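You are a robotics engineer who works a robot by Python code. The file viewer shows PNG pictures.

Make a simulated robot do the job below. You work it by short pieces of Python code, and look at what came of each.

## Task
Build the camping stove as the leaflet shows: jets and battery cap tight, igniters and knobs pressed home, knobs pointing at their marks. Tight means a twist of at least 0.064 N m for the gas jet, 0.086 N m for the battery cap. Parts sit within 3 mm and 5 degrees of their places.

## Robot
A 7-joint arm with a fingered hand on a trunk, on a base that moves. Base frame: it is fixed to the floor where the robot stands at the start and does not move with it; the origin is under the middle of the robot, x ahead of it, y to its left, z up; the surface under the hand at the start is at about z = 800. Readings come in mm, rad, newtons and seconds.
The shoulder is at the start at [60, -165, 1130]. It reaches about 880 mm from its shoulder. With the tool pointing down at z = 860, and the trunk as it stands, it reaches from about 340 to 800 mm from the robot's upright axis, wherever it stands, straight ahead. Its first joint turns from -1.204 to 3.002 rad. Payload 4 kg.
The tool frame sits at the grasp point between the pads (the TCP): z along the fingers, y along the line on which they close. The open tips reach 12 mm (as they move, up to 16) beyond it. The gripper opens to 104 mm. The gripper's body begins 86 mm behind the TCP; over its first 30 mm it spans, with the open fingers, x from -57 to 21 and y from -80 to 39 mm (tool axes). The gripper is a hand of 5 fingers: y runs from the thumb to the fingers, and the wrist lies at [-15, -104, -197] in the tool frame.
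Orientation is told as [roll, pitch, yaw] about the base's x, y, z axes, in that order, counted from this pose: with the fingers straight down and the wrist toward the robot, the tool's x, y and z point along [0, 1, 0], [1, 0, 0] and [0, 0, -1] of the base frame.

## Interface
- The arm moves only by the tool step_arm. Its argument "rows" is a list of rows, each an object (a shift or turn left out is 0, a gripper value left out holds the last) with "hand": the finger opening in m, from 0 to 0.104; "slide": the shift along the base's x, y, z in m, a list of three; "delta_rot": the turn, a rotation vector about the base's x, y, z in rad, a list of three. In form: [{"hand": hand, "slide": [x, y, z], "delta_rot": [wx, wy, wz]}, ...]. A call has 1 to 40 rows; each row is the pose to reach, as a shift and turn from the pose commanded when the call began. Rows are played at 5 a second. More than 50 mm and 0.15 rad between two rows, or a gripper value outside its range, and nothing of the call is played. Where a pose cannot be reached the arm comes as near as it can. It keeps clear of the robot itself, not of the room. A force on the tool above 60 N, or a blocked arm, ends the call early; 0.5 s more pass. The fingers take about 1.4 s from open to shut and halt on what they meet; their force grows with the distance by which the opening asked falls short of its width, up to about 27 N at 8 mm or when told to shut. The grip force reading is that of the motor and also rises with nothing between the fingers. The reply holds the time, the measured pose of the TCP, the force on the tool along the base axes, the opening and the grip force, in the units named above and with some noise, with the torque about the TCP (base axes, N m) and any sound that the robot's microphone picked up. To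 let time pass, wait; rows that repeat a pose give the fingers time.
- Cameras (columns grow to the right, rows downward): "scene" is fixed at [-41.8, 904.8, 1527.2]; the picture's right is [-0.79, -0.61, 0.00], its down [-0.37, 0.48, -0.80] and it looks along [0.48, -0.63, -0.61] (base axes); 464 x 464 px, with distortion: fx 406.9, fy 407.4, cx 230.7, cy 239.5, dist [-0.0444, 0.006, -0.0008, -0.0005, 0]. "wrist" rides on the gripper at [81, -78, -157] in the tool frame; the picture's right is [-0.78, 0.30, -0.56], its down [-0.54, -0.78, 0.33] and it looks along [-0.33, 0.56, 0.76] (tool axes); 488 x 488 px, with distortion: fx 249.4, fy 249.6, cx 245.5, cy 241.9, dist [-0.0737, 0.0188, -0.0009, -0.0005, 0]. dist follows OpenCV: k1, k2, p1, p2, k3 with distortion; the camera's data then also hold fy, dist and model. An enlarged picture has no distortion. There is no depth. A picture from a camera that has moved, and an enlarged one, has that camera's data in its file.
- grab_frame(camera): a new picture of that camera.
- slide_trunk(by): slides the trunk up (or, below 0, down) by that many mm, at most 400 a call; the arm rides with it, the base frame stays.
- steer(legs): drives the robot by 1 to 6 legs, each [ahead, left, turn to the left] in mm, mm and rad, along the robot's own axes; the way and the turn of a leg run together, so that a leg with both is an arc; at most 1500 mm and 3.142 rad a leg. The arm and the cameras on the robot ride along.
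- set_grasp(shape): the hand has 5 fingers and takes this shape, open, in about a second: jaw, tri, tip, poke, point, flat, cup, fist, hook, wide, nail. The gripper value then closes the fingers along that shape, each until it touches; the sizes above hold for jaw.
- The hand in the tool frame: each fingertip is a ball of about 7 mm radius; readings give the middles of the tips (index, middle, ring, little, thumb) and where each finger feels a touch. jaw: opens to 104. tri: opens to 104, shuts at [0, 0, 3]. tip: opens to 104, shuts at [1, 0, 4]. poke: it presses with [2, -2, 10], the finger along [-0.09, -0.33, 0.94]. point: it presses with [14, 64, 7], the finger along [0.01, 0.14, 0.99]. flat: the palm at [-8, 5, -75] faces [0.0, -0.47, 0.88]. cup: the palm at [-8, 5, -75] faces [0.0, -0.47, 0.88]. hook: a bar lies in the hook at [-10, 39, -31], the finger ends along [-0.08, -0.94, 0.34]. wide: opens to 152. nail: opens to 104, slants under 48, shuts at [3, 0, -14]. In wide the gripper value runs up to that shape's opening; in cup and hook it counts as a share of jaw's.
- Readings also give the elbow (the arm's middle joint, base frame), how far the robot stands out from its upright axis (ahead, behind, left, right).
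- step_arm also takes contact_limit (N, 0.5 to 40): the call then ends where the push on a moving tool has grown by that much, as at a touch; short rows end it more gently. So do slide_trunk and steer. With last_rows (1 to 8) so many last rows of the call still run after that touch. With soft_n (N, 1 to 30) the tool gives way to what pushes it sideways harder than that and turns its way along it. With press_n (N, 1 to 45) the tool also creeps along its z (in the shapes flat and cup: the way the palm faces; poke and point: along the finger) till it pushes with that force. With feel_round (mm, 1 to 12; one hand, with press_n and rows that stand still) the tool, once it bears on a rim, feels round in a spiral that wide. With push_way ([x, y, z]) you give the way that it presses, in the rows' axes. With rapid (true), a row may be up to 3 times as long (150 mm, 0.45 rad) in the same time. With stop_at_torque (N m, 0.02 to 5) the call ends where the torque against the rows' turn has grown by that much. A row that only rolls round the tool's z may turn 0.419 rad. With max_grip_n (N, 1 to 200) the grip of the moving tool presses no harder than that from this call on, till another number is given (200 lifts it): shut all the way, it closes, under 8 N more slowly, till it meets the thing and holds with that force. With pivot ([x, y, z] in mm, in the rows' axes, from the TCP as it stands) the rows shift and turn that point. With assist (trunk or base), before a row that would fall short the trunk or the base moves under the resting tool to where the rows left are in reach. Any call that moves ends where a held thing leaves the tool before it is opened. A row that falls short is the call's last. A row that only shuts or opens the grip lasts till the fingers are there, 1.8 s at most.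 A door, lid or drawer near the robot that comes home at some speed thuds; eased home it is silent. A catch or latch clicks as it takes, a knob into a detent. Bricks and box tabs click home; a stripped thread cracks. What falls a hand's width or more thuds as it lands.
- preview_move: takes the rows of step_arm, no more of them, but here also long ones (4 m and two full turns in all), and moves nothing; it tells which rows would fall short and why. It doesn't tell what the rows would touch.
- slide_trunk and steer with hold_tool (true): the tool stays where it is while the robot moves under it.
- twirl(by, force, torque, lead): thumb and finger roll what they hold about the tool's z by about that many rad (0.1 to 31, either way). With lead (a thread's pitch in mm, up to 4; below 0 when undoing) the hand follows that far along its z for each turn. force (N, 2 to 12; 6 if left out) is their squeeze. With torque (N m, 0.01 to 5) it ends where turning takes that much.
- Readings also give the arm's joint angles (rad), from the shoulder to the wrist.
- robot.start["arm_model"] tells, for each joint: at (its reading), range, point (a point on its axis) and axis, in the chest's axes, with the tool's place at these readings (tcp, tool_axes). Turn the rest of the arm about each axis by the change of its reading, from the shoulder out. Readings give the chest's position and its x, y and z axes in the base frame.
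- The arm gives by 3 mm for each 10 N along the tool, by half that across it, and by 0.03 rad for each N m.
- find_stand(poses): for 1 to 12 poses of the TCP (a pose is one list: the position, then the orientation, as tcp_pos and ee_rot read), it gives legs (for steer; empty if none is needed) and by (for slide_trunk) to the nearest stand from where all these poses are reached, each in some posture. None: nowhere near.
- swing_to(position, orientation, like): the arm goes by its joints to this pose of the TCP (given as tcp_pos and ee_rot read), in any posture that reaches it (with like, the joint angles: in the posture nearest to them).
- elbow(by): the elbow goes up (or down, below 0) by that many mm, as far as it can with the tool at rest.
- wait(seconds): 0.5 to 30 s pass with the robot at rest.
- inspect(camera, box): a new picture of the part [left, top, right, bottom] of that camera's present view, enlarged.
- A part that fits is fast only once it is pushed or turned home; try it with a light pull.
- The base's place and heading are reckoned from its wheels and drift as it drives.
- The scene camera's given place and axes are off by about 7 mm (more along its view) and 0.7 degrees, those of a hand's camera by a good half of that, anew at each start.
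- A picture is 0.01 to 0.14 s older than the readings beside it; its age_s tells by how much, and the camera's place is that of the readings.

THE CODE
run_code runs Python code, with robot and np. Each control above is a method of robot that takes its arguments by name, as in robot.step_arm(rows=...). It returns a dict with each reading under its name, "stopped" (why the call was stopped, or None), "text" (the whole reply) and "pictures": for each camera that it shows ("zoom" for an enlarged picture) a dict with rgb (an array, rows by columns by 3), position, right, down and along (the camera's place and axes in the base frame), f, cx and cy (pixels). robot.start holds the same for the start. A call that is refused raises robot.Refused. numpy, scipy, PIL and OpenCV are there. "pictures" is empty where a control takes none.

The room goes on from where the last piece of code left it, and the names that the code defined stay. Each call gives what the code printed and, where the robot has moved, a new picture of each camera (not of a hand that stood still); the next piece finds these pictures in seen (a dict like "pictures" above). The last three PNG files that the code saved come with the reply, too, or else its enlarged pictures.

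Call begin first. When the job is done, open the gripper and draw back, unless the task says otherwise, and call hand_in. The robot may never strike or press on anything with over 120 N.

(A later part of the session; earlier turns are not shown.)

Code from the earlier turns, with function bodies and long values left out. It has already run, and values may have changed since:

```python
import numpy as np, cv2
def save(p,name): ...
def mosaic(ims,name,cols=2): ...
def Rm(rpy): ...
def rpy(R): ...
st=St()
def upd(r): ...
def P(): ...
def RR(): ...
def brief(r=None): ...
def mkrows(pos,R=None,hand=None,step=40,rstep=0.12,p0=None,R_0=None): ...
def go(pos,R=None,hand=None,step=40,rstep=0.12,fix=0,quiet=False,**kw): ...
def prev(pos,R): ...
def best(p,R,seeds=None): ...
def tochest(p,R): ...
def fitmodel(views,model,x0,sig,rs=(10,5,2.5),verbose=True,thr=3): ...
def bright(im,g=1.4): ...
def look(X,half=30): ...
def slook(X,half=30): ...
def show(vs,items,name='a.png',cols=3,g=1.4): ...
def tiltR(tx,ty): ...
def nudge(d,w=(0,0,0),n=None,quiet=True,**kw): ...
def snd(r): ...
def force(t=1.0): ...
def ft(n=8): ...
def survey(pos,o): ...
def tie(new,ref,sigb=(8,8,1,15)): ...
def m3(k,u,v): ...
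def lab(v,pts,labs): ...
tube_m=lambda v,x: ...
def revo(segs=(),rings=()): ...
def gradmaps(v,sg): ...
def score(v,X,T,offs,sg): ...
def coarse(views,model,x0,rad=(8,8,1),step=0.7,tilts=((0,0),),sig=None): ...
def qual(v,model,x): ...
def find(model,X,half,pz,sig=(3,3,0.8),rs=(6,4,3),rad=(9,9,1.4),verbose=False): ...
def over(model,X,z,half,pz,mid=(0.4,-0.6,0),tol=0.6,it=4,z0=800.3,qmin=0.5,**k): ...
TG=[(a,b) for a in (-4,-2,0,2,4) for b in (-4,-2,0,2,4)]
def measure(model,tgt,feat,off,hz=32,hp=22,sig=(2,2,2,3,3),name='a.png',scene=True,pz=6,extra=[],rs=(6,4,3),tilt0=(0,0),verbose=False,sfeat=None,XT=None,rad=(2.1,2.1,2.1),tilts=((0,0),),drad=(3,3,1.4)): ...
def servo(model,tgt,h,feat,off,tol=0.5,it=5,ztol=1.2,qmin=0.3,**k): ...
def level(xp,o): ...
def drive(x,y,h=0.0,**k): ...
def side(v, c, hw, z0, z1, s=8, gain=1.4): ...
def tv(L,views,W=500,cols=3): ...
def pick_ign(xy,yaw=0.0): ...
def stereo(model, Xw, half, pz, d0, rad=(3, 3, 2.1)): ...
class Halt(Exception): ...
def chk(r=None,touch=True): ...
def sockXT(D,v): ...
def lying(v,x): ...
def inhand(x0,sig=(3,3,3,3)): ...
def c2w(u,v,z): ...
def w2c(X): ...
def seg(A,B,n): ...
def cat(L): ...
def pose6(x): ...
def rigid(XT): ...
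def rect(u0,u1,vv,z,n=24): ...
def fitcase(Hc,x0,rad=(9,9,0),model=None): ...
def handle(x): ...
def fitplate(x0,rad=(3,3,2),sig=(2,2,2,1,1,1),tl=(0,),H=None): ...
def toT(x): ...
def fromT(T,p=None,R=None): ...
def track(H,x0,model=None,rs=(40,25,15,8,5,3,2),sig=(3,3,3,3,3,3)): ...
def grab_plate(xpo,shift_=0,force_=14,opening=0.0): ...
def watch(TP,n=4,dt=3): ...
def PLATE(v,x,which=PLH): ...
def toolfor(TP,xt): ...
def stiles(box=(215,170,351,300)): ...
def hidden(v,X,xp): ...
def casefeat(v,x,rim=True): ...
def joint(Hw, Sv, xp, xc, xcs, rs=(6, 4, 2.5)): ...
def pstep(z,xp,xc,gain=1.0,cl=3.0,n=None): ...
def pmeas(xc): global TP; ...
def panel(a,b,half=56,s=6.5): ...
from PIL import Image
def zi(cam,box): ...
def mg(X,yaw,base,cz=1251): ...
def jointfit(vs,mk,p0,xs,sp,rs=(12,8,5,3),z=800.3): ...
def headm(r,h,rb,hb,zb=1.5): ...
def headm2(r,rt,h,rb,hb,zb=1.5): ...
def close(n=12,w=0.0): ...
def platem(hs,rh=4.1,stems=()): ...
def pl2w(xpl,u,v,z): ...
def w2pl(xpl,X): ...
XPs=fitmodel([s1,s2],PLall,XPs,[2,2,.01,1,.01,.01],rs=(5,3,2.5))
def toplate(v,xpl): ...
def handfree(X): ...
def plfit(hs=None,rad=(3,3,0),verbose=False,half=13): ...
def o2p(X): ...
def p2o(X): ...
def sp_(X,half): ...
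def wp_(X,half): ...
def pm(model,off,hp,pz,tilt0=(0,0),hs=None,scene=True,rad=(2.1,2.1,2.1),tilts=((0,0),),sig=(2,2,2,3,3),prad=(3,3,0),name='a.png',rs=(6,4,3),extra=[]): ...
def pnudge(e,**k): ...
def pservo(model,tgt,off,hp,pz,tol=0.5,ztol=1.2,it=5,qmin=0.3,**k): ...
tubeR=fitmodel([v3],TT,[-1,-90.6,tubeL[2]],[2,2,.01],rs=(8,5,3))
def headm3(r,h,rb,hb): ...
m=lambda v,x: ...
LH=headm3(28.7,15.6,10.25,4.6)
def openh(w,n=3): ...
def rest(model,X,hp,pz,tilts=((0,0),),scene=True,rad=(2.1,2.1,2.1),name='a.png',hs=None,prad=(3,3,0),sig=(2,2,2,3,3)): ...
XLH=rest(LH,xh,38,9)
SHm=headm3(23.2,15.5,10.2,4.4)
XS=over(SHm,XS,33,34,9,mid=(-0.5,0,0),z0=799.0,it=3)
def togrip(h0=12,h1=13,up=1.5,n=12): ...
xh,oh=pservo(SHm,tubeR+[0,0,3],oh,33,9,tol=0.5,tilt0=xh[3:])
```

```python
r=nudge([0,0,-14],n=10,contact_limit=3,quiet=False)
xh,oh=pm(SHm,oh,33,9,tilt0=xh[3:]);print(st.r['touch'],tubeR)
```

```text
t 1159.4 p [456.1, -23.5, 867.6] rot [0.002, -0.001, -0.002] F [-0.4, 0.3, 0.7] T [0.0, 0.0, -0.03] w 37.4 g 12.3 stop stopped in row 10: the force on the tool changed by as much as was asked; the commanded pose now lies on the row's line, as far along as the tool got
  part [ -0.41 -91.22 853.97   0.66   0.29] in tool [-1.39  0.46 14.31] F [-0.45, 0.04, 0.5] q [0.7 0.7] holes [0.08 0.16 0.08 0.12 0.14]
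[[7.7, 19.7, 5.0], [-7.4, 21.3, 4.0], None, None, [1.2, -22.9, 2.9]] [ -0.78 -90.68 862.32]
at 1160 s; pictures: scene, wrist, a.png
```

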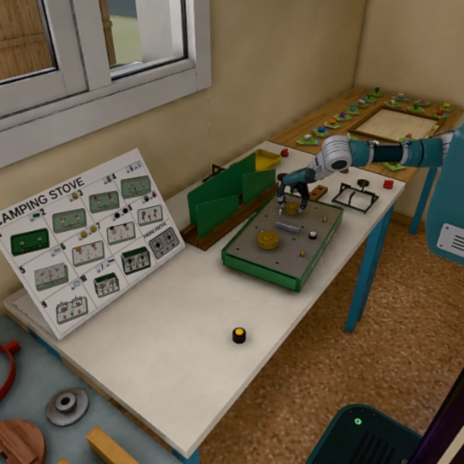

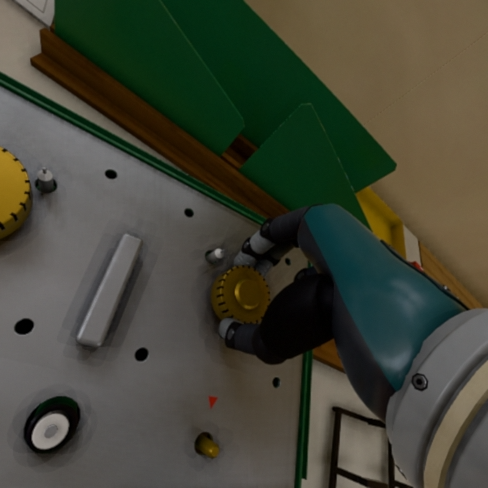

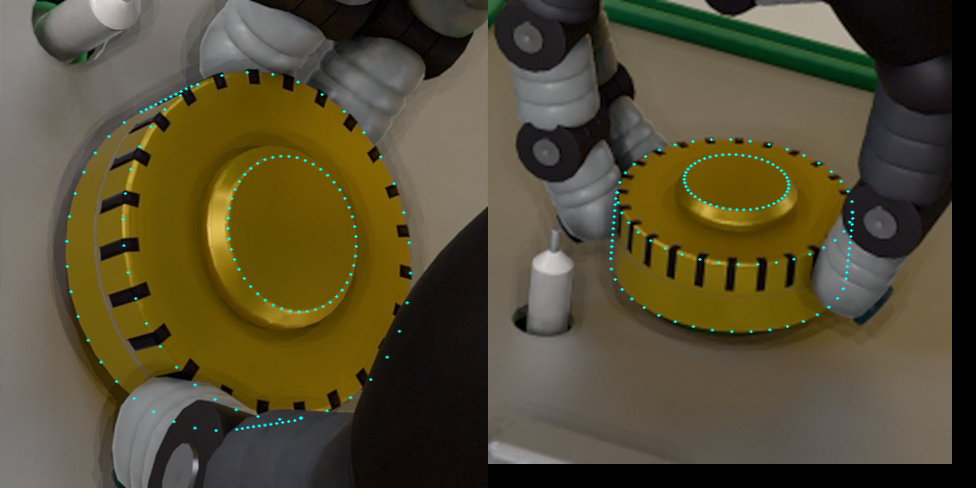

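```python
nudge([0,0,-1.2],n=2);print(force())
def opensoft(w1,n=8):
    w0=st.r['width'];r=upd(robot.step_arm(rows=[{'hand':float(w)/1000} for w in np.linspace(w0-2,w1,n)]+[{'hand':w1/1000}]));snd(r);brief();return r
opensoft(54)
nudge([0,0,35],contact_limit=4,quiet=False)
XSH=rest(SHm,xh,33,9)
XLH=rest(LH,XLH,38,9,name='b.png')
```

```text
[-0.5  -0.66  2.93]
t 1163.9 p [454.7, -22.7, 866.0] rot [0.002, -0.001, -0.002] F [-0.9, 0.7, 0.0] T [-0.02, -0.02, 0.01] w 53.5 g 0.0 stop None
t 1165.8 p [455.0, -24.6, 900.7] rot [0.002, -0.001, -0.002] F [0.3, 0.4, 0.0] T [0.05, 0.02, -0.03] w 53.8 g 0.2 stop None
  rest [ -0.75 -90.36 853.81  -0.23   0.13] q [0.7, 0.8]
  rest [ -1.99  87.64 853.33   0.52  -0.46] q [0.14, 0.8]
at 1167 s; pictures: scene, wrist, a.png, b.png
```

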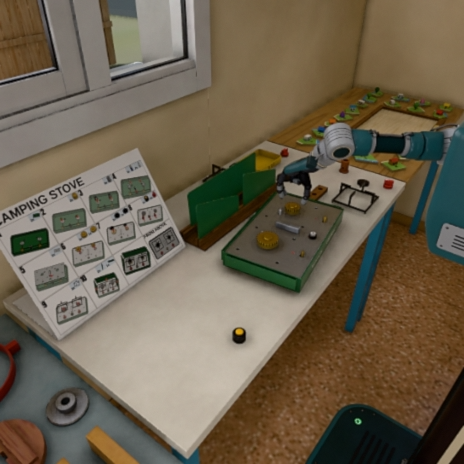

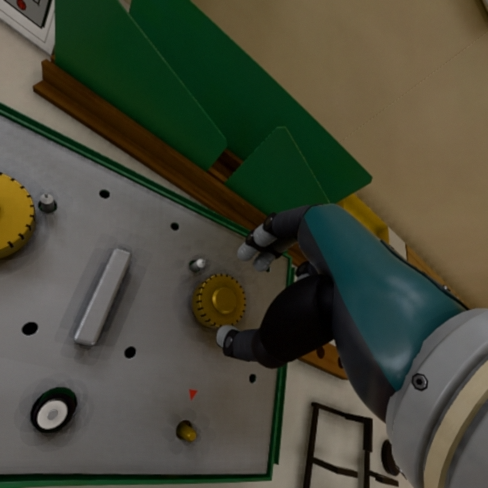

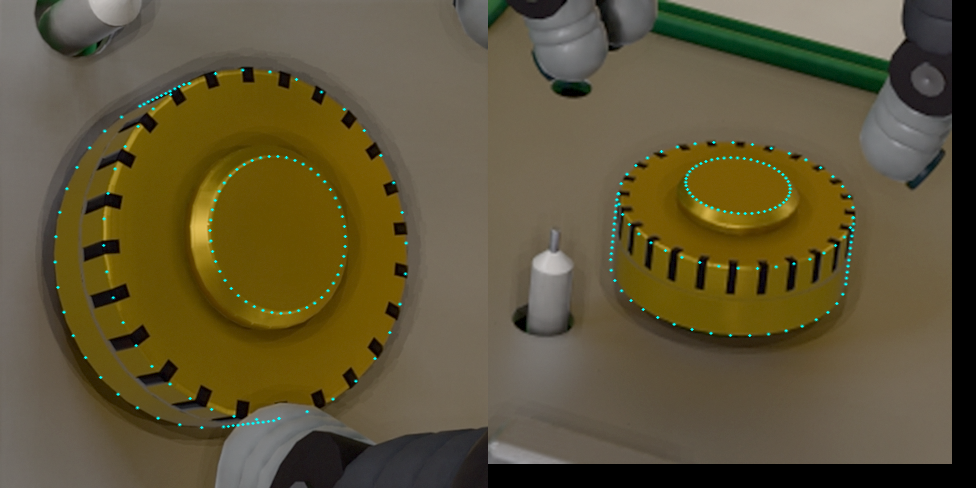

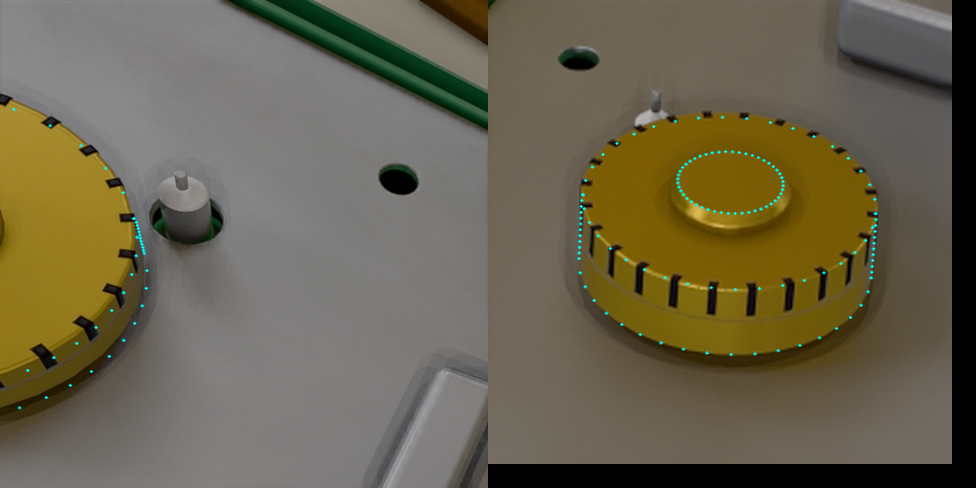

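```python
for base in [(-60,200),(-60,100),(-60,0),(0,50)]:
    print(base,[[round(float(mg(X,y,base)),2) for y in (-0.3,0,0.4,0.8,1.2)] for X in [(616,-268,812),(371,-408,812),(288,-443,815),(420,153,885)]])
go([470,-80,980],[0,0,0.2],quiet=True)
drive(-30,60)
go([560,-300,900],[0,0,0.2],hand=76);upd(robot.wait(seconds=0.5))
v1=look([620,-264,804],42)
go([620,-275,870],[0,0,0.2]);upd(robot.wait(seconds=0.5))
v2=look([620,-264,804],42)
v3=slook([616,-268,804],42)
show([v1,v2,v3],[],'a.png',3,g=2.0)
```

```text
(-60, 200) [[0.65, 0.46, -1.0, -1.0, -1.0], [1.1, 0.47, 0.44, 0.24, -1.0], [0.94, 1.0, 0.82, 0.39, -1.0], [0.37, 0.44, 0.46, 0.54, 0.67]]
(-60, 100) [[0.98, 0.9, 0.67, -1.0, -1.0], [0.91, 1.01, 0.4, 0.41, 0.56], [0.84, 0.89, 0.89, 0.06, 0.3], [0.28, 0.46, 0.56, 0.61, 0.73]]
(-60, 0) [[1.1, 1.1, 0.96, 0.67, -1.0], [0.65, 0.72, 0.86, 0.55, 0.56], [0.55, 0.63, 0.77, 0.22, 0.35], [0.25, 0.42, 0.62, 0.7, 0.73]]
(0, 50) [[1.11, 1.16, 1.08, 0.94, 0.61], [0.64, 0.72, 0.28, 0.24, 0.38], [0.6, 0.47, 0.82, 0.84, 0.19], [0.14, 0.3, 0.48, 0.5, 0.59]]
base [-30.0, 63.2, -0.001] None [502.1, -211.7, 978.0]
t 1172.2 p [559.0, -299.1, 902.6] rot [0.002, 0.001, 0.197] F [-0.5, -1.3, 0.1] T [0.0, 0.0, 0.0] w 75.7 g 0.1 stop None
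t 1173.6 p [621.8, -272.9, 869.6] rot [0.003, 0.005, 0.207] F [-0.2, -0.2, 1.0] T [0.01, 0.01, -0.02] w 75.7 g 0.1 stop None
at 1174 s; pictures: scene, wrist, a.png
```

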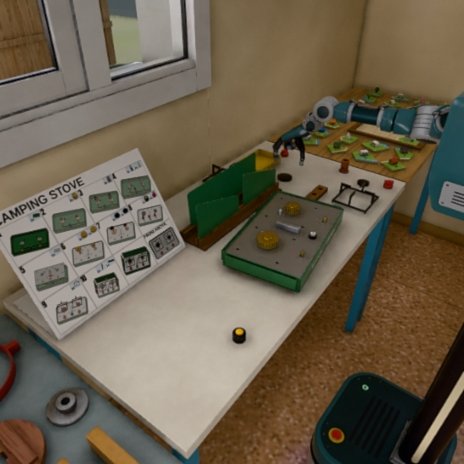

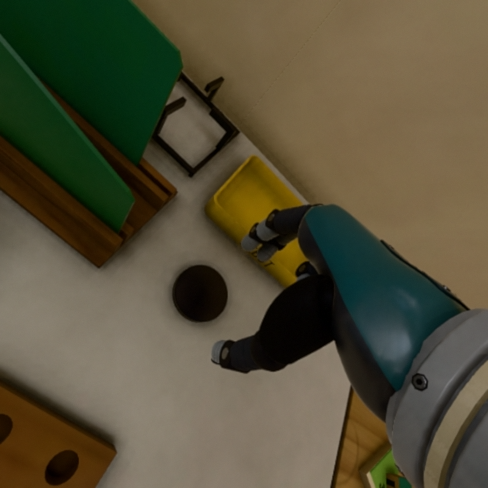

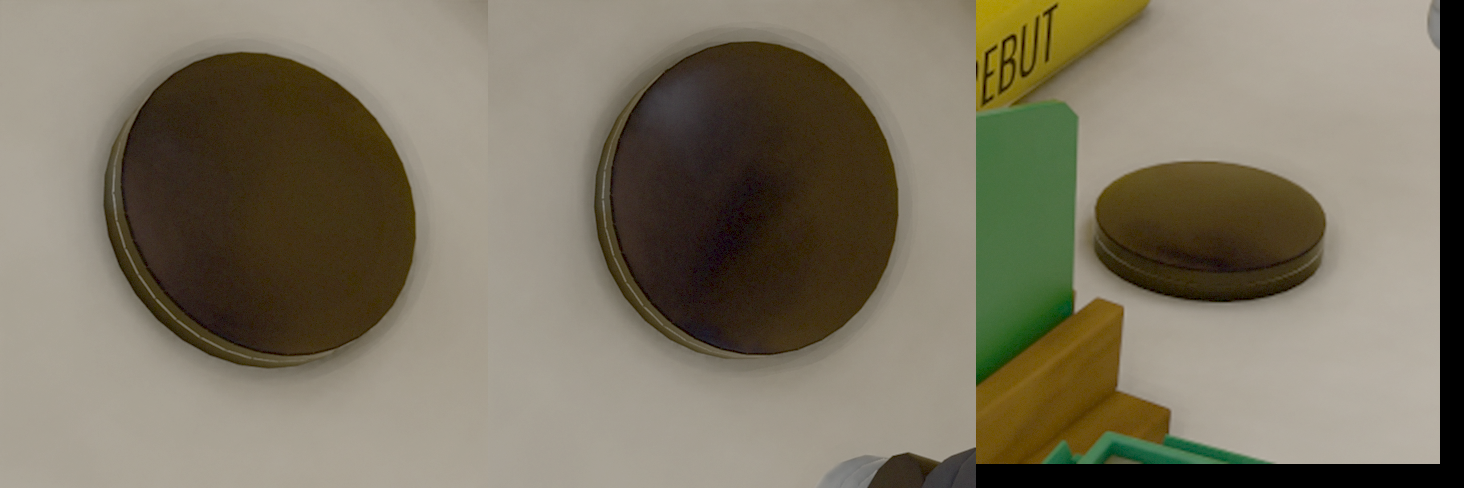

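```python
def capm(r,h): return revo(segs=[(r,0,h,'sbt')])
def capm2(r,h): return revo(segs=[(r,0,h,'sbtT')])
vs=[v1,v2,v3]
xs=[coarse([v],capm(26.5,8),[a,b,800],(12,12,0),step=0.8) for v,(a,b) in zip(vs,[(622,-262),(622,-262),(616,-268)])];print(xs)
x=jointfit(vs,capm2,[26.5,8],xs,[2,2],rs=(8,5,4,3),z=799.7)
```

```text
[array([ 630. , -260.4,  800. ]), array([ 628.4, -262.8,  800. ]), array([ 619.2, -268. ,  800. ])]
[  27.81    8.17  628.57 -261.75  628.61 -261.4   619.22 -268.01] n 239 med 0.48
at 1174 s; pictures: a.png
```

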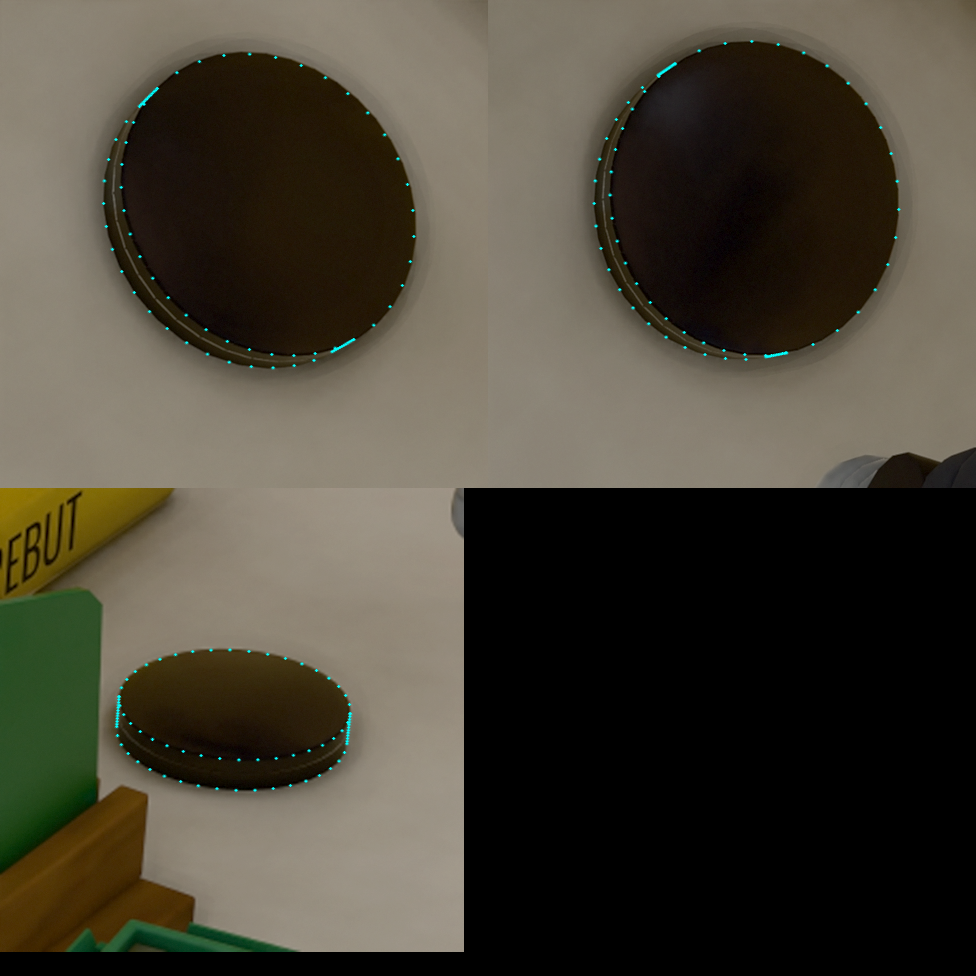

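```python
LC=capm2(27.8,8.2)
go([628.6,-261.5,835],[0,0,0.2],hand=72,contact_limit=5);chk(touch=False)
XL=over(LC,[628.6,-261.5,799.5],28,38,4,mid=(0,-0.3,0),z0=799.5,it=3)
r=nudge([0,0,-9],contact_limit=3);chk(touch=False)
r=nudge([0,0,-11],n=8,contact_limit=2.5,quiet=False)
r=upd(robot.step_arm(rows=[{}]*5,press_n=2.5));brief();print(r['fingertips'],r.get('touch'))
r=upd(robot.step_arm(rows=[{'hand':0.0}]*3,press_n=2.5,max_grip_n=7));brief();print(r['fingertips'],r.get('touch'))
save(dict(rgb=bright(look(P()+[0,0,-5],50)['rgb'],1.8)),'a.png')
save(dict(rgb=bright(slook([619,-268,808],50)['rgb'],1.8)),'b.png')
```

```text
t 1176.0 p [626.2, -263.0, 837.2] rot [0.0, -0.001, 0.197] F [-0.3, 0.3, -0.2] T [0.0, -0.03, -0.01] w 71.8 g 0.2 stop None
  part [ 628.39 -261.19  800.94] q 0.93 e [ 2.49  1.77 -8.66]
  part [ 627.62 -260.56  800.25] q 0.94 e [-0.58 -0.8   1.25]
  part [ 628.5  -261.63  798.91] q 0.93 e [-0.31  0.03  0.21]
t 1181.8 p [628.3, -261.0, 811.2] rot [0.0, -0.003, 0.197] F [0.2, 0.5, 1.0] T [-0.02, -0.05, -0.02] w 71.8 g 0.0 stop stopped in row 8: the force on the tool changed by as much as was asked; the commanded pose now lies on the row's line, as far along as the tool got
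t 1183.3 p [628.3, -263.0, 810.5] rot [-0.003, -0.003, 0.196] F [0.7, -0.7, 3.0] T [0.01, -0.08, -0.03] w 71.3 g 0.1 stop None
[[8.2, 43.7, 3.6], [-8.6, 43.7, 2.9], [-24.8, -7.0, -55.2], [-36.2, -7.4, -61.8], [-0.3, -43.9, 2.9]] [None, [-11.3, 41.6, 11.1], None, None, None]
t 1184.6 p [629.1, -262.0, 811.5] rot [-0.001, -0.003, 0.197] F [0.6, -0.1, 3.5] T [0.03, -0.07, -0.02] w 51.8 g 7.0 stop None
[[9.0, 31.7, 3.8], [-8.3, 29.9, 4.4], [-24.8, -7.0, -55.2], [-36.2, -7.4, -61.8], [-0.3, -36.4, 2.8]] [[12.4, 30.2, 9.9], None, None, None, [1.3, -30.7, 5.1]]
at 1185 s; pictures: scene, wrist, a.png, b.png
```

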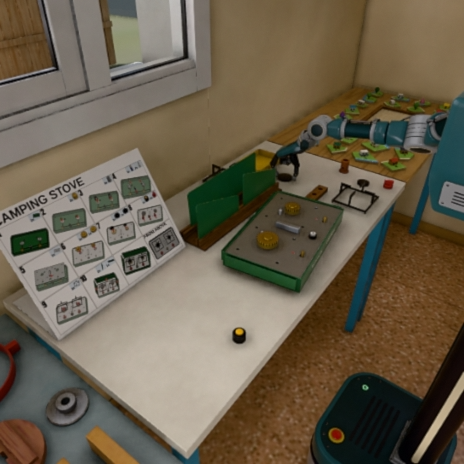

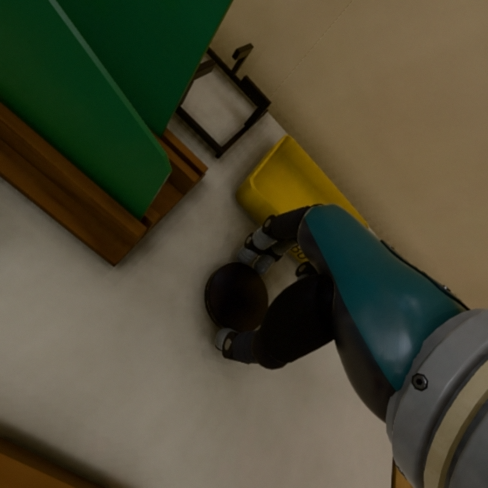

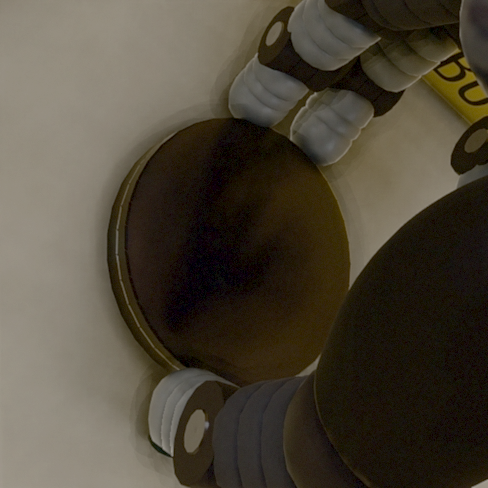

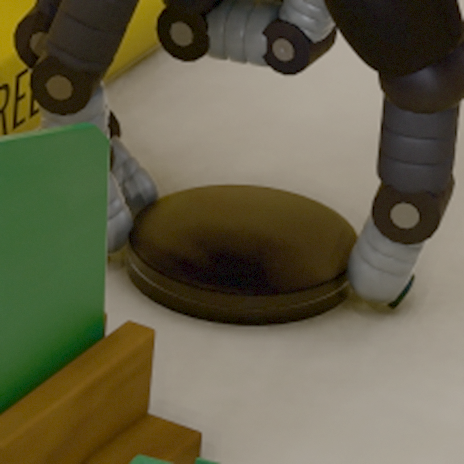

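```python
r=upd(robot.step_arm(rows=[{'hand':0.0}]*4));brief();print(r['fingertips'],r.get('touch'))
def inhand(model,off,hp,pz,tilts=((0,0),),rad=(4,4,1.4),sig=(3,3,1,3,3),name='a.png',g=1.8):
    upd(robot.wait(seconds=0.5));b=P()+RR()@np.array(off);v=look(b+[0,0,pz],hp)
    x=coarse([v],model,np.r_[b,0,0],rad,tilts=tilts);x=fitmodel([v],model,x,sig,rs=(6,4,3),verbose=False)
    o=RR().T@(x[:3]-P());print('  in hand',o,'tilt',x[3:],'q %.2f'%qual(v,model,x),'F',st.r['mean force'],st.r.get('touch'));show([v],[model(v,x)[0]],name,1,g=g);return x,o
xh,oh=inhand(LC,[0,-2,11.5],40,4)
```

```text
t 1185.8 p [627.0, -262.0, 811.9] rot [-0.002, -0.002, 0.196] F [0.1, -0.4, 3.1] T [0.05, -0.06, 0.0] w 48.9 g 7.0 stop None
[[9.0, 31.7, 3.8], [-9.3, 30.1, 4.7], [-25.2, -5.8, -64.6], [-37.8, -6.1, -69.2], [0.4, -34.4, 2.6]] [[9.2, 27.6, 7.1], [-8.4, 26.4, 5.1], None, None, [1.2, -29.1, 4.9]]
  in hand [-1.02  2.66 15.84] tilt [-4.11  0.61] q 0.66 F [0.12, -0.16, 2.87] [[10.3, 28.3, 6.9], [-8.7, 25.9, 5.0], None, None, [0.9, -29.1, 3.8]]
at 1186 s; pictures: scene, wrist, a.png
```

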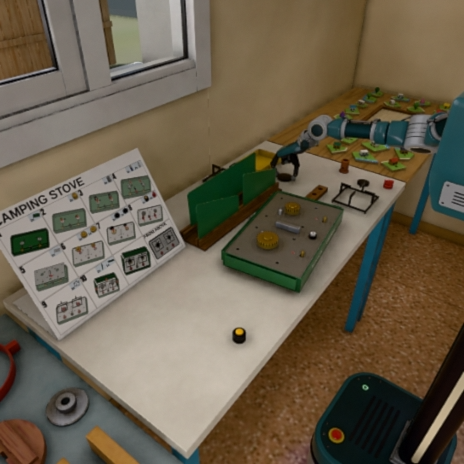

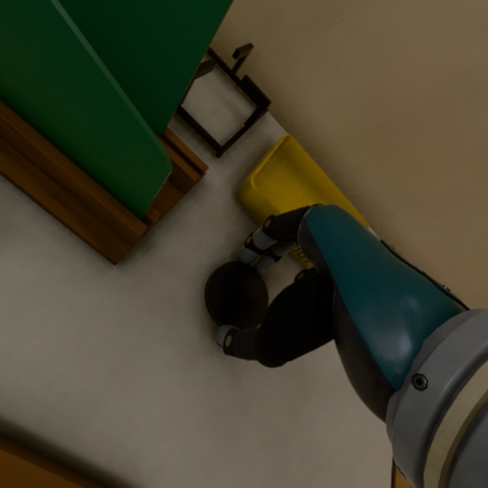

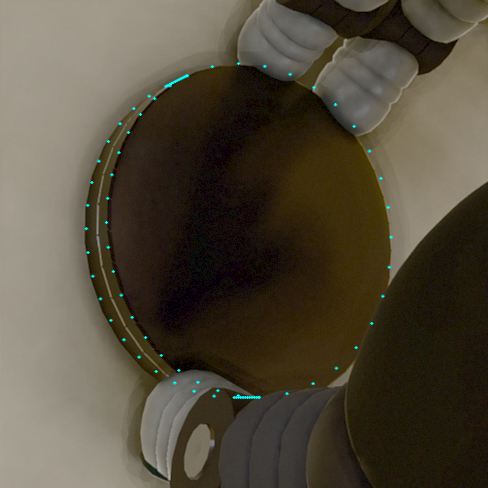

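```python
nudge([0,0,9],n=3,quiet=False);print(force(),st.r.get('touch'),st.r['width'])
save(dict(rgb=bright(slook([619,-268,812],50)['rgb'],1.8)),'b.png')
xh,oh=inhand(LC,[0,-1,11.5],40,4,sig=(3,3,.3,3,3),rad=(3,3,0))
print(force(2),st.r.get('touch'),st.r['width'])
```

```text
t 1187.2 p [628.8, -262.1, 819.4] rot [-0.004, 0.0, 0.196] F [-0.1, 0.0, -1.0] T [0.0, -0.02, 0.02] w 48.6 g 6.7 stop None
[ 0.08  0.15 -1.17] [[8.3, 25.9, 4.3], [-7.3, 25.1, 4.4], None, None, [1.2, -28.7, 4.5]] 48.6
  in hand [ 1.98  0.8  11.72] tilt [-0.9   1.31] q 0.60 F [0.11, -0.37, -1.05] [[7.9, 26.0, 4.4], [-7.8, 25.4, 3.4], None, None, [0.7, -28.5, 3.5]]
[-0.09  0.02 -0.83] [[8.9, 26.3, 4.5], [-7.9, 25.7, 3.9], None, None, [0.9, -28.5, 3.5]] 48.6
at 1191 s; pictures: scene, wrist, b.png, a.png
```

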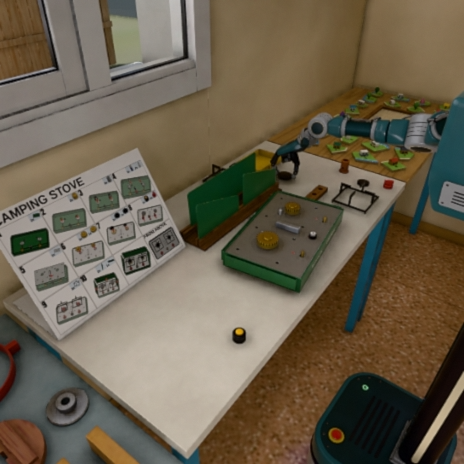

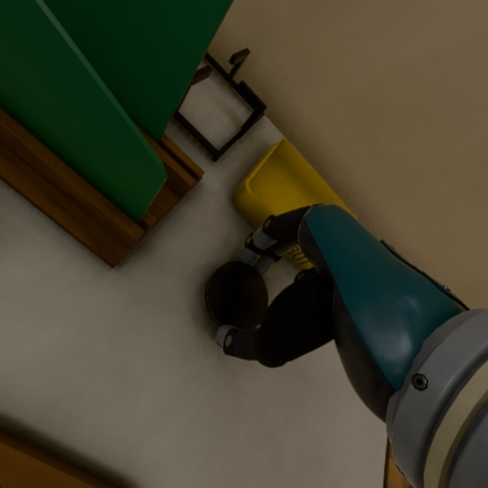

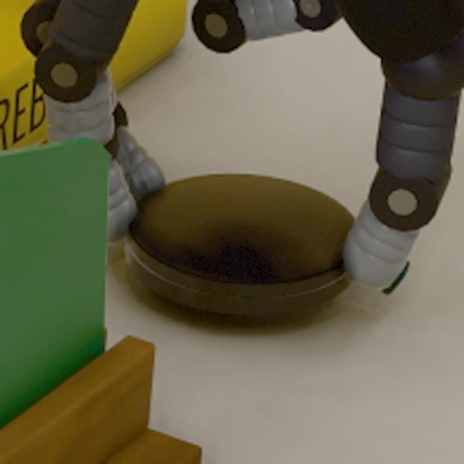

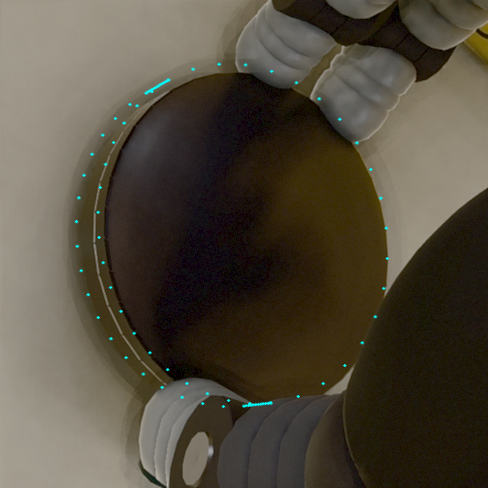

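```python
def carry(p,rpy_,step=10,rstep=0.04,**k):
    R=Rm(rpy_) if np.ndim(rpy_)==1 else rpy_
    while True:
        rows=mkrows(p,R,None,step,rstep);last=len(rows)<=36
        r=upd(robot.step_arm(rows=rows[:36],**k));snd(r);chk()
        if 'short' in r['text']: print([l for l in r['text'].split('\n') if 'short' in l])
        if last: break
    brief();print('   ',r.get('touch'))
carry([610,-262,850],[0,0,0.2])
carry([500,-200,905],[0,0,0.4])
carry([430,0,912],[0,0,0.7])
carry([428,157,905],[0,0,0.8])
print(st.r['joint angles'])
st.xpl=np.r_[XPs[:3]+[6,2,-1.5],9.2,0,0]
upd(robot.wait(seconds=0.5))
plfit(rad=(10,10,0),verbose=True);print(plfit.info)
xh,oh=pm(LC,[-1,-0.5,12.5],38,4,tilts=TG)
```

```text
t 1191.9 p [607.3, -261.5, 850.2] rot [-0.005, 0.001, 0.197] F [-0.6, -0.5, -0.4] T [-0.01, -0.02, 0.03] w 48.6 g 7.4 stop None
    [[8.4, 25.7, 4.2], [-7.8, 26.4, 3.8], None, None, [1.4, -28.9, 4.2]]
t 1195.1 p [501.7, -200.3, 906.3] rot [0.0, -0.006, 0.402] F [0.2, -0.2, -0.4] T [-0.02, -0.03, -0.02] w 48.4 g 6.7 stop None
    [[7.7, 25.7, 4.5], [-8.2, 25.8, 4.0], None, None, [1.0, -29.5, 4.2]]
t 1200.0 p [430.7, -1.4, 911.9] rot [0.003, -0.003, 0.702] F [-0.2, -0.1, -0.6] T [-0.02, -0.01, 0.03] w 48.4 g 6.8 stop None
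    [[8.4, 26.6, 4.0], [-8.1, 24.5, 4.5], None, None, [1.3, -28.6, 3.3]]
Traceback (most recent call last):
  File "code143", line 13, in <module>
    carry([428,157,905],[0,0,0.8])
    ~~~~~^^^^^^^^^^^^^^^^^^^^^^^^^
  File "code143", line 6, in carry
    r=upd(robot.step_arm(rows=rows[:36],**k));snd(r);chk()
                                                     ~~~^^
  File "code70", line 4, in chk
    if r['stopped']: raise Halt(r['stopped'])
                     ^^^^^^^^^^^^^^^^^^^^^^^^
Halt: stopped in row 14: the held thing left the tool; the commanded pose is now the measured one
at 1203 s; pictures: scene, wrist
```

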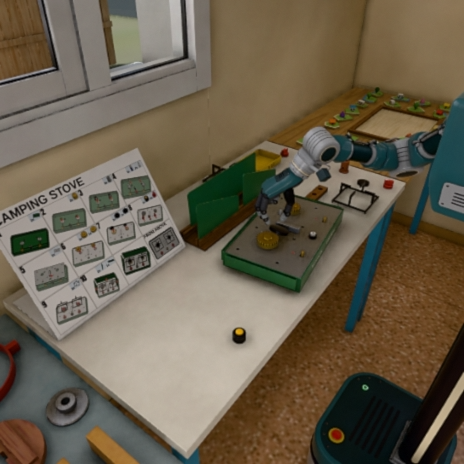

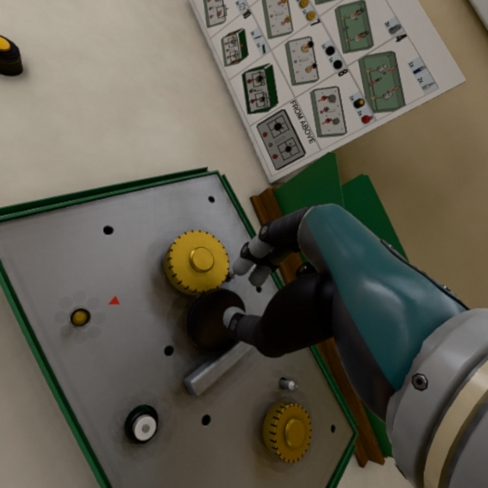

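```python
print(st.r['text'])
openh(70)
go([480,90,935],[0,0,0.8],quiet=True);upd(robot.wait(seconds=0.5))
st.xpl=np.r_[XPs[:3]+[6,2,-1.5],9.2,0,0]
plfit(rad=(10,10,0),verbose=True);print(plfit.info)
w1=wp_([-5,50,860],70);s1=sp_([-5,50,860],70)
show([w1,s1],[],'a.png',2,g=1.8)
```

```text
time: 1203.1
tcp_pos: [429.7, 114.2, 906.4]
ee_rot: [0.004, 0.006, 0.772]
ft_force: [-0.1, -0.3, 0.8]
torque: [0.03, -0.03, -0.01]
width: 27.5
gripper_force: 0.0
shape: tri
fingertips: [[9.8, 20.4, 4.3], [-9.4, 19.8, 3.7], [-24.7, -7.6, -55.8], [-35.9, -8.3, -61.5], [0.1, -21.6, 2.6]]
joint angles: [0.658, 0.478, -0.983, 2.014, 0.62, -1.314, 0.38]
elbow: [230.6, -241.0, 1011.6]
joints allow a turn about the tool's z of: [1.396, -3.491]
trunk travel left (down, up): [-744.0, 166.0]
robot x, y, heading: [-29.8, 62.9, -0.001]
stands out: [519.0, 240.0, 240.0, 384.0]
chest position: [-26.4, 63.1, 1249.0]
chest axes: [[1.0, -0.002, -0.002], [0.002, 1.0, 0.0024], [0.002, -0.0024, 1.0]]
stopped in row 14: the held thing left the tool; the commanded pose is now the measured one
t 1205.6 p [428.7, 115.3, 906.9] rot [0.004, 0.006, 0.772] F [1.1, 0.3, -0.2] T [-0.02, -0.02, -0.05] w 68.4 g 0.0 stop None
[439.79  69.34 847.23   9.57  -0.01  -0.05] n 287 med 1.24
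{(-57, 147): np.float64(0.2), (-57, 33): np.float64(0.03), (-57, -33): np.float64(0.23), (57, 147): np.float64(0.15), (57, 33): np.float64(0.11), (57, -147): np.float64(0.09)}
at 1207 s; pictures: scene, wrist, a.png
```

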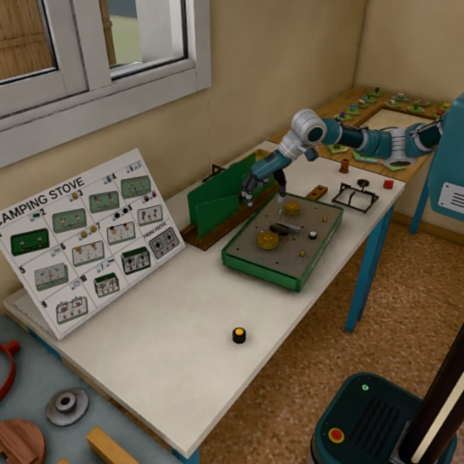

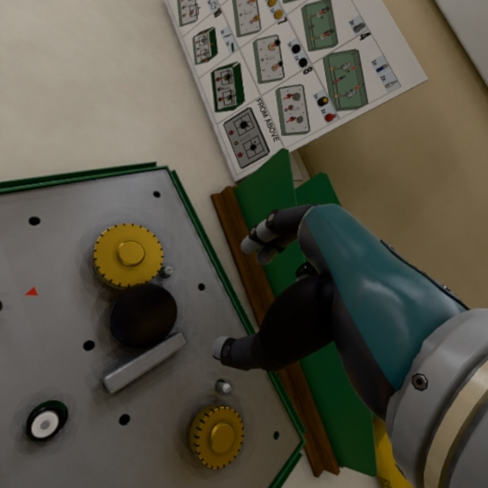

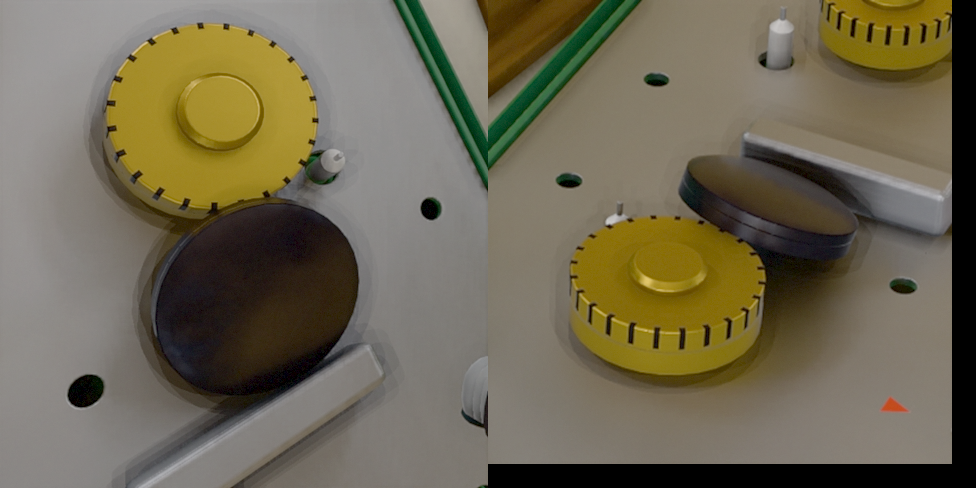

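```python
vs=[wp_([-5,37,865],40),sp_([-5,37,865],42)]
tl=[(a,b) for a in (-8,-4,0,4,8) for b in (-12,-8,-4,0,4,8,12)]
xc=coarse(vs,LC,[-8,38,860,22,0],(7,7,4),step=1.0,tilts=tl);print(xc)
xc=fitmodel(vs,LC,xc,[3,3,3,6,6],rs=(10,6,4,3));print([qual(v,LC,xc) for v in vs])
show(vs,lambda v:[LC(v,xc)[0]],'b.png',2,g=1.8)
XLH=rest(LH,XLH*[1,1,0,0,0]+[0,0.5,854.2,0,0],38,9)
```

```text
[-13.  34. 859.  14.   0.]
[-13.64  34.24 859.62  12.94  -0.32] n 74 med 0.55
[np.float64(0.5), np.float64(0.2875)]
  rest [ -2.01  88.24 854.32  -0.09   0.73] q [0.68, 0.81]
at 1207 s; pictures: scene, wrist, b.png, a.png
```

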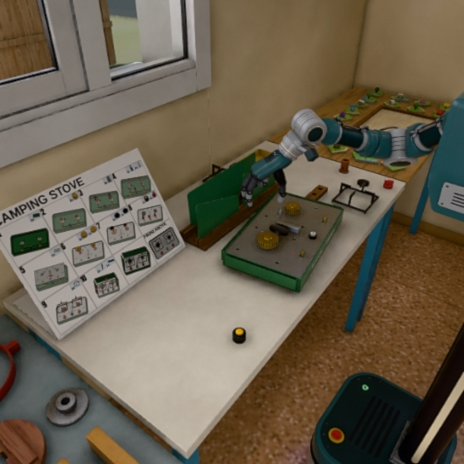

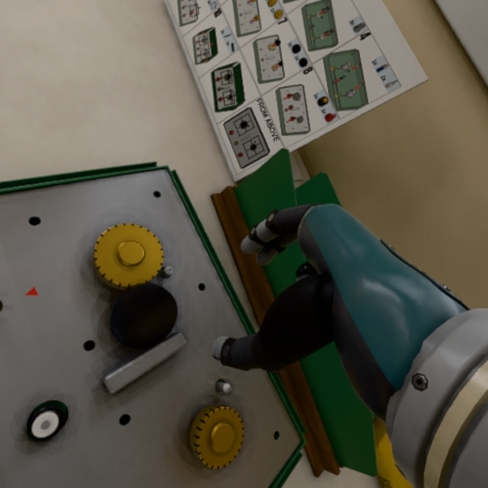

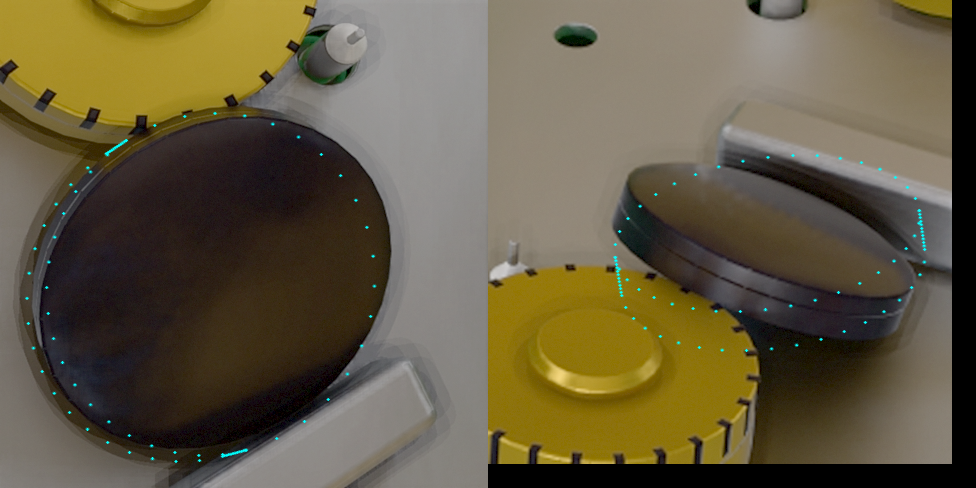

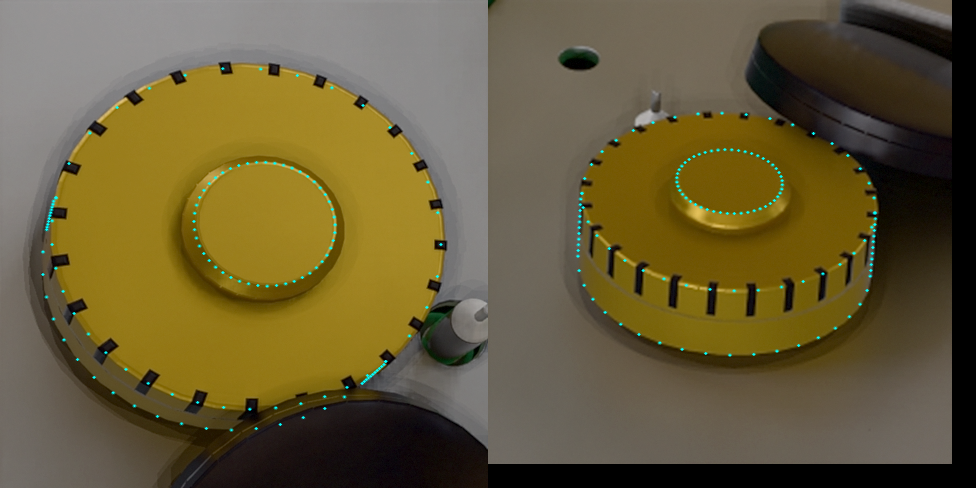

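```python
xc=coarse(vs,LC,[-9,38,860,-4,-22],(6,6,3),step=1.0,tilts=[(a,b) for a in (-6,-3,0,3,6) for b in (-6,-3,0,3,6)]);print(xc)
xc=fitmodel(vs,LC,xc,[3,3,3,6,6],rs=(10,6,4,3));print([qual(v,LC,xc) for v in vs])
show(vs,lambda v:[LC(v,xc)[0]],'b.png',2,g=1.8)
```

```text
[-11.  36. 860.  -7. -22.]
[-10.72  35.93 860.38  -8.49 -21.05] n 150 med 0.52
[np.float64(0.9625), np.float64(0.5875)]
at 1207 s; pictures: b.png
```

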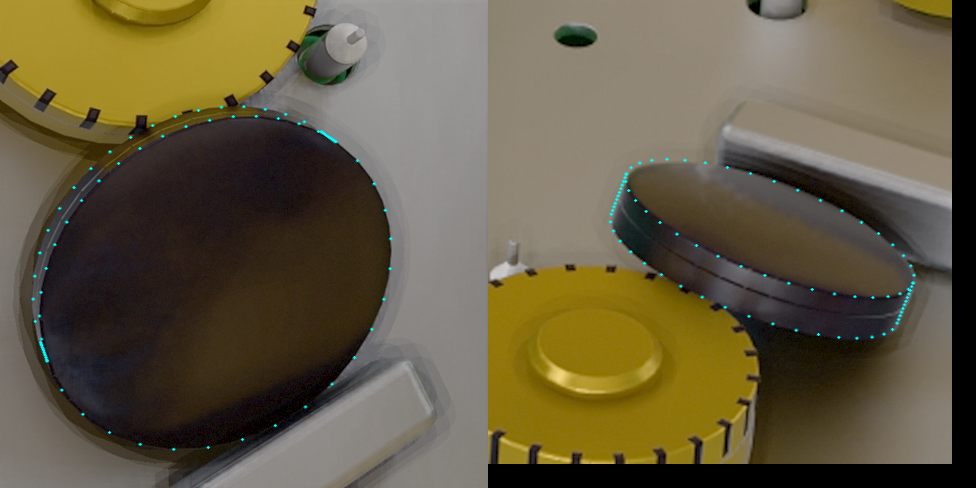

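```python
go([470,60,960],[0,0,0.4],quiet=True)
drive(-70,260)
go([440,110,950],[0,0,0.1]);print(st.r['elbow'],st.r['joint angles'])
st.xpl=np.r_[XPs[:3]+[6,2,-1.5],9.2,0,0]
upd(robot.wait(seconds=0.5));plfit(rad=(10,10,0),verbose=True);print(plfit.info)
def cappose(xc,az,hc=5.0):
    n=tiltR(*np.radians(xc[3:5]))[:,2];y=np.array([np.cos(az),np.sin(az),0]);y[2]=-(n[:2]@y[:2])/n[2];y/=np.linalg.norm(y)
    Rp=np.c_[np.cross(y,-n),y,-n];return xc[:3]+n*(hc+3.7),Rp,n
pc,Rp,nc=cappose(xc,np.radians(-10))
Rw=pose6(st.xpl)@Rp;print(rpy(Rw),p2o(pc))
print(prev(p2o(pc),Rw))
print(best(*tochest(p2o(pc),Rw)))
```

```text
base [-69.1, 257.7, 0.0] None [430.9, 252.8, 960.2]
t 1212.0 p [437.6, 107.8, 948.6] rot [0.006, 0.0, 0.1] F [-1.0, -0.9, 0.5] T [0.02, -0.02, -0.02] w 68.5 g 0.0 stop None
[134.0, -143.9, 1048.4] [0.546, 0.806, -0.656, 2.122, 0.576, -1.447, 0.754]
[440.74  64.82 847.64   9.67   0.02  -0.12] n 287 med 1.2
{(-57, 147): np.float64(0.05), (-57, 33): np.float64(0.16), (-57, -33): np.float64(0.14), (-57, -147): np.float64(0.09), (57, 147): np.float64(0.13), (57, 33): np.float64(0.1)}
[ 0.39 -0.09 -0.01] [423.39  95.15 867.02]
every row is in reach
fingertips at the last pose, as now bent (base frame): [[465.0, 107.0, 872.0], [466.0, 91.0, 865.0], [412.0, 54.0, 910.0], [411.0, 41.0, 911.0], [381.0, 99.0, 862.0]]
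(array([ 0.73,  1.17, -1.28,  2.01,  0.45, -0.59,  1.4 ]), np.float64(0.5052185739439432), array([ 162.88, -467.5 , -106.48]))
at 1212 s; pictures: scene, wrist, 2488_zoom.png, 2489_zoom.png, 2490_zoom.png
```

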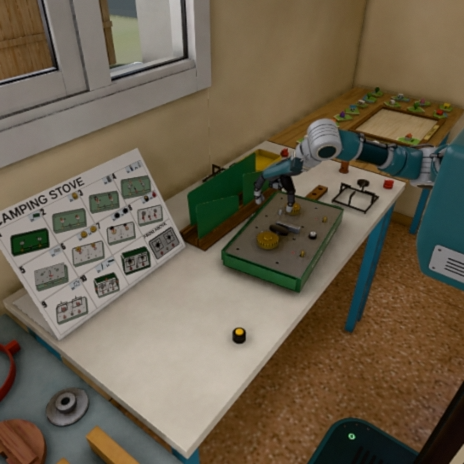

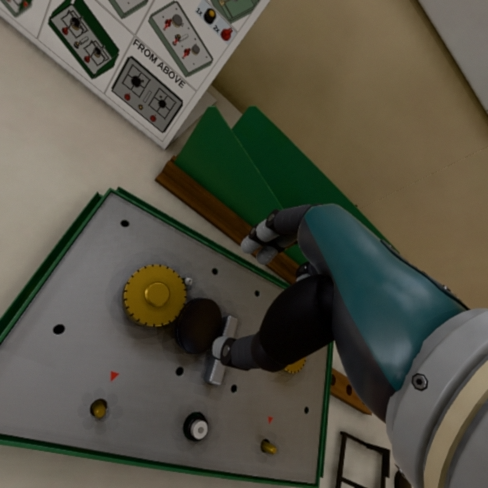

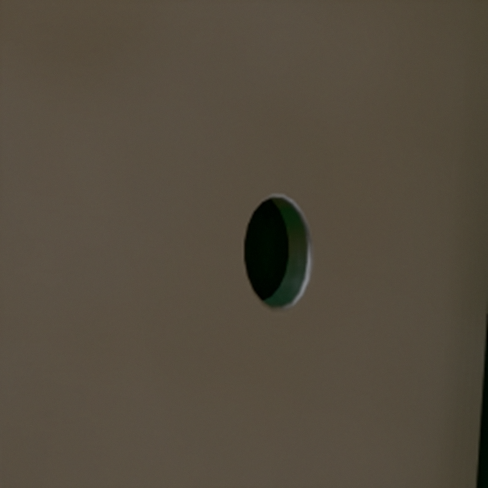

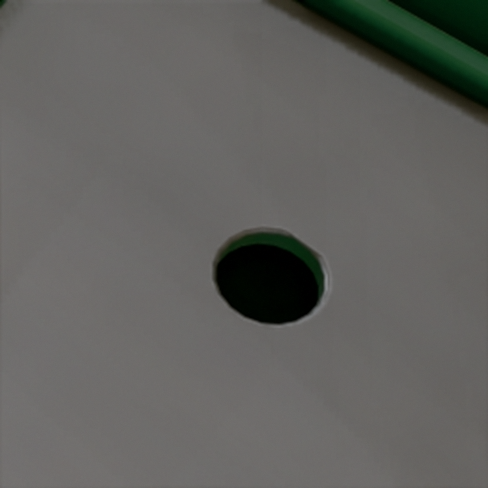

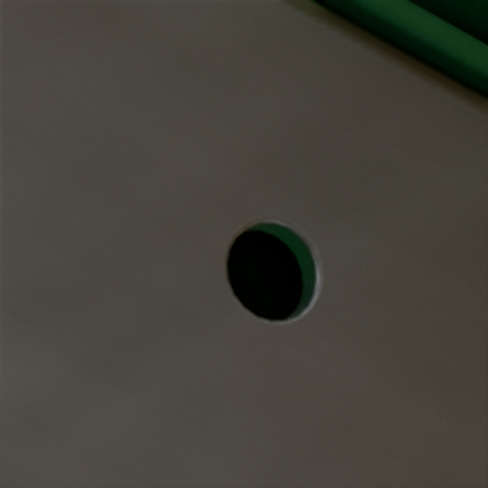

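```python
upd(robot.elbow(by=70));print(st.r['elbow'],st.r['joint angles'])
offc=np.array([-1.7,0.8,9.3])
def tcp_for(xc,Rp,off): return xc[:3]-Rp@np.array(off)
pc=tcp_for(xc,Rp,offc)
go(p2o(pc+nc*45),Rw,hand=70,step=20,rstep=0.08,contact_limit=4);chk(touch=False)
upd(robot.wait(seconds=0.5));plfit()
go(p2o(pc+nc*18),pose6(st.xpl)@Rp,step=8,contact_limit=3);chk(touch=False)
upd(robot.wait(seconds=0.5));plfit();print(plfit.info)
print('err',Rp.T@(o2p(P())-pc),st.r['fingertips'],st.r['joint angles'])
vs=[wp_(xc[:3]+[0,0,6],50),sp_(xc[:3]+[0,0,10],55)]
x2=fitmodel(vs,LC,xc,[3,3,3,6,6],rs=(8,5,3))
show(vs,lambda v:[LC(v,x2)[0]]+[o2p(P()+RR()@np.array(t)) for t in st.r['fingertips']],'a.png',2,g=1.8)
```

```text
[153.6, -178.5, 1122.7] [0.867, 0.979, -1.077, 2.121, 0.665, -1.285, 0.984]
t 1216.1 p [418.3, 83.2, 911.9] rot [0.381, -0.09, -0.005] F [0.1, 0.6, 0.0] T [0.0, 0.03, 0.04] w 69.0 g 0.1 stop None
t 1218.1 p [421.6, 91.2, 885.9] rot [0.391, -0.091, -0.009] F [0.7, 0.2, -0.3] T [0.03, 0.02, -0.01] w 69.0 g 0.0 stop None
{(-57, 147): np.float64(0.29), (-57, -33): np.float64(0.13), (57, 147): np.float64(0.17), (57, 33): np.float64(0.11)}
err [  0.29   0.12 -18.2 ] [[8.5, 41.4, 3.5], [-8.6, 41.9, 4.7], [-24.7, -7.6, -55.8], [-35.9, -8.3, -61.5], [-0.3, -43.0, 2.7]] [0.513, 1.161, -0.988, 2.056, 0.55, -0.667, 1.232]
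[-11.13  36.17 860.5   -8.23 -21.12] n 149 med 0.6
at 1219 s; pictures: scene, wrist, a.png
```

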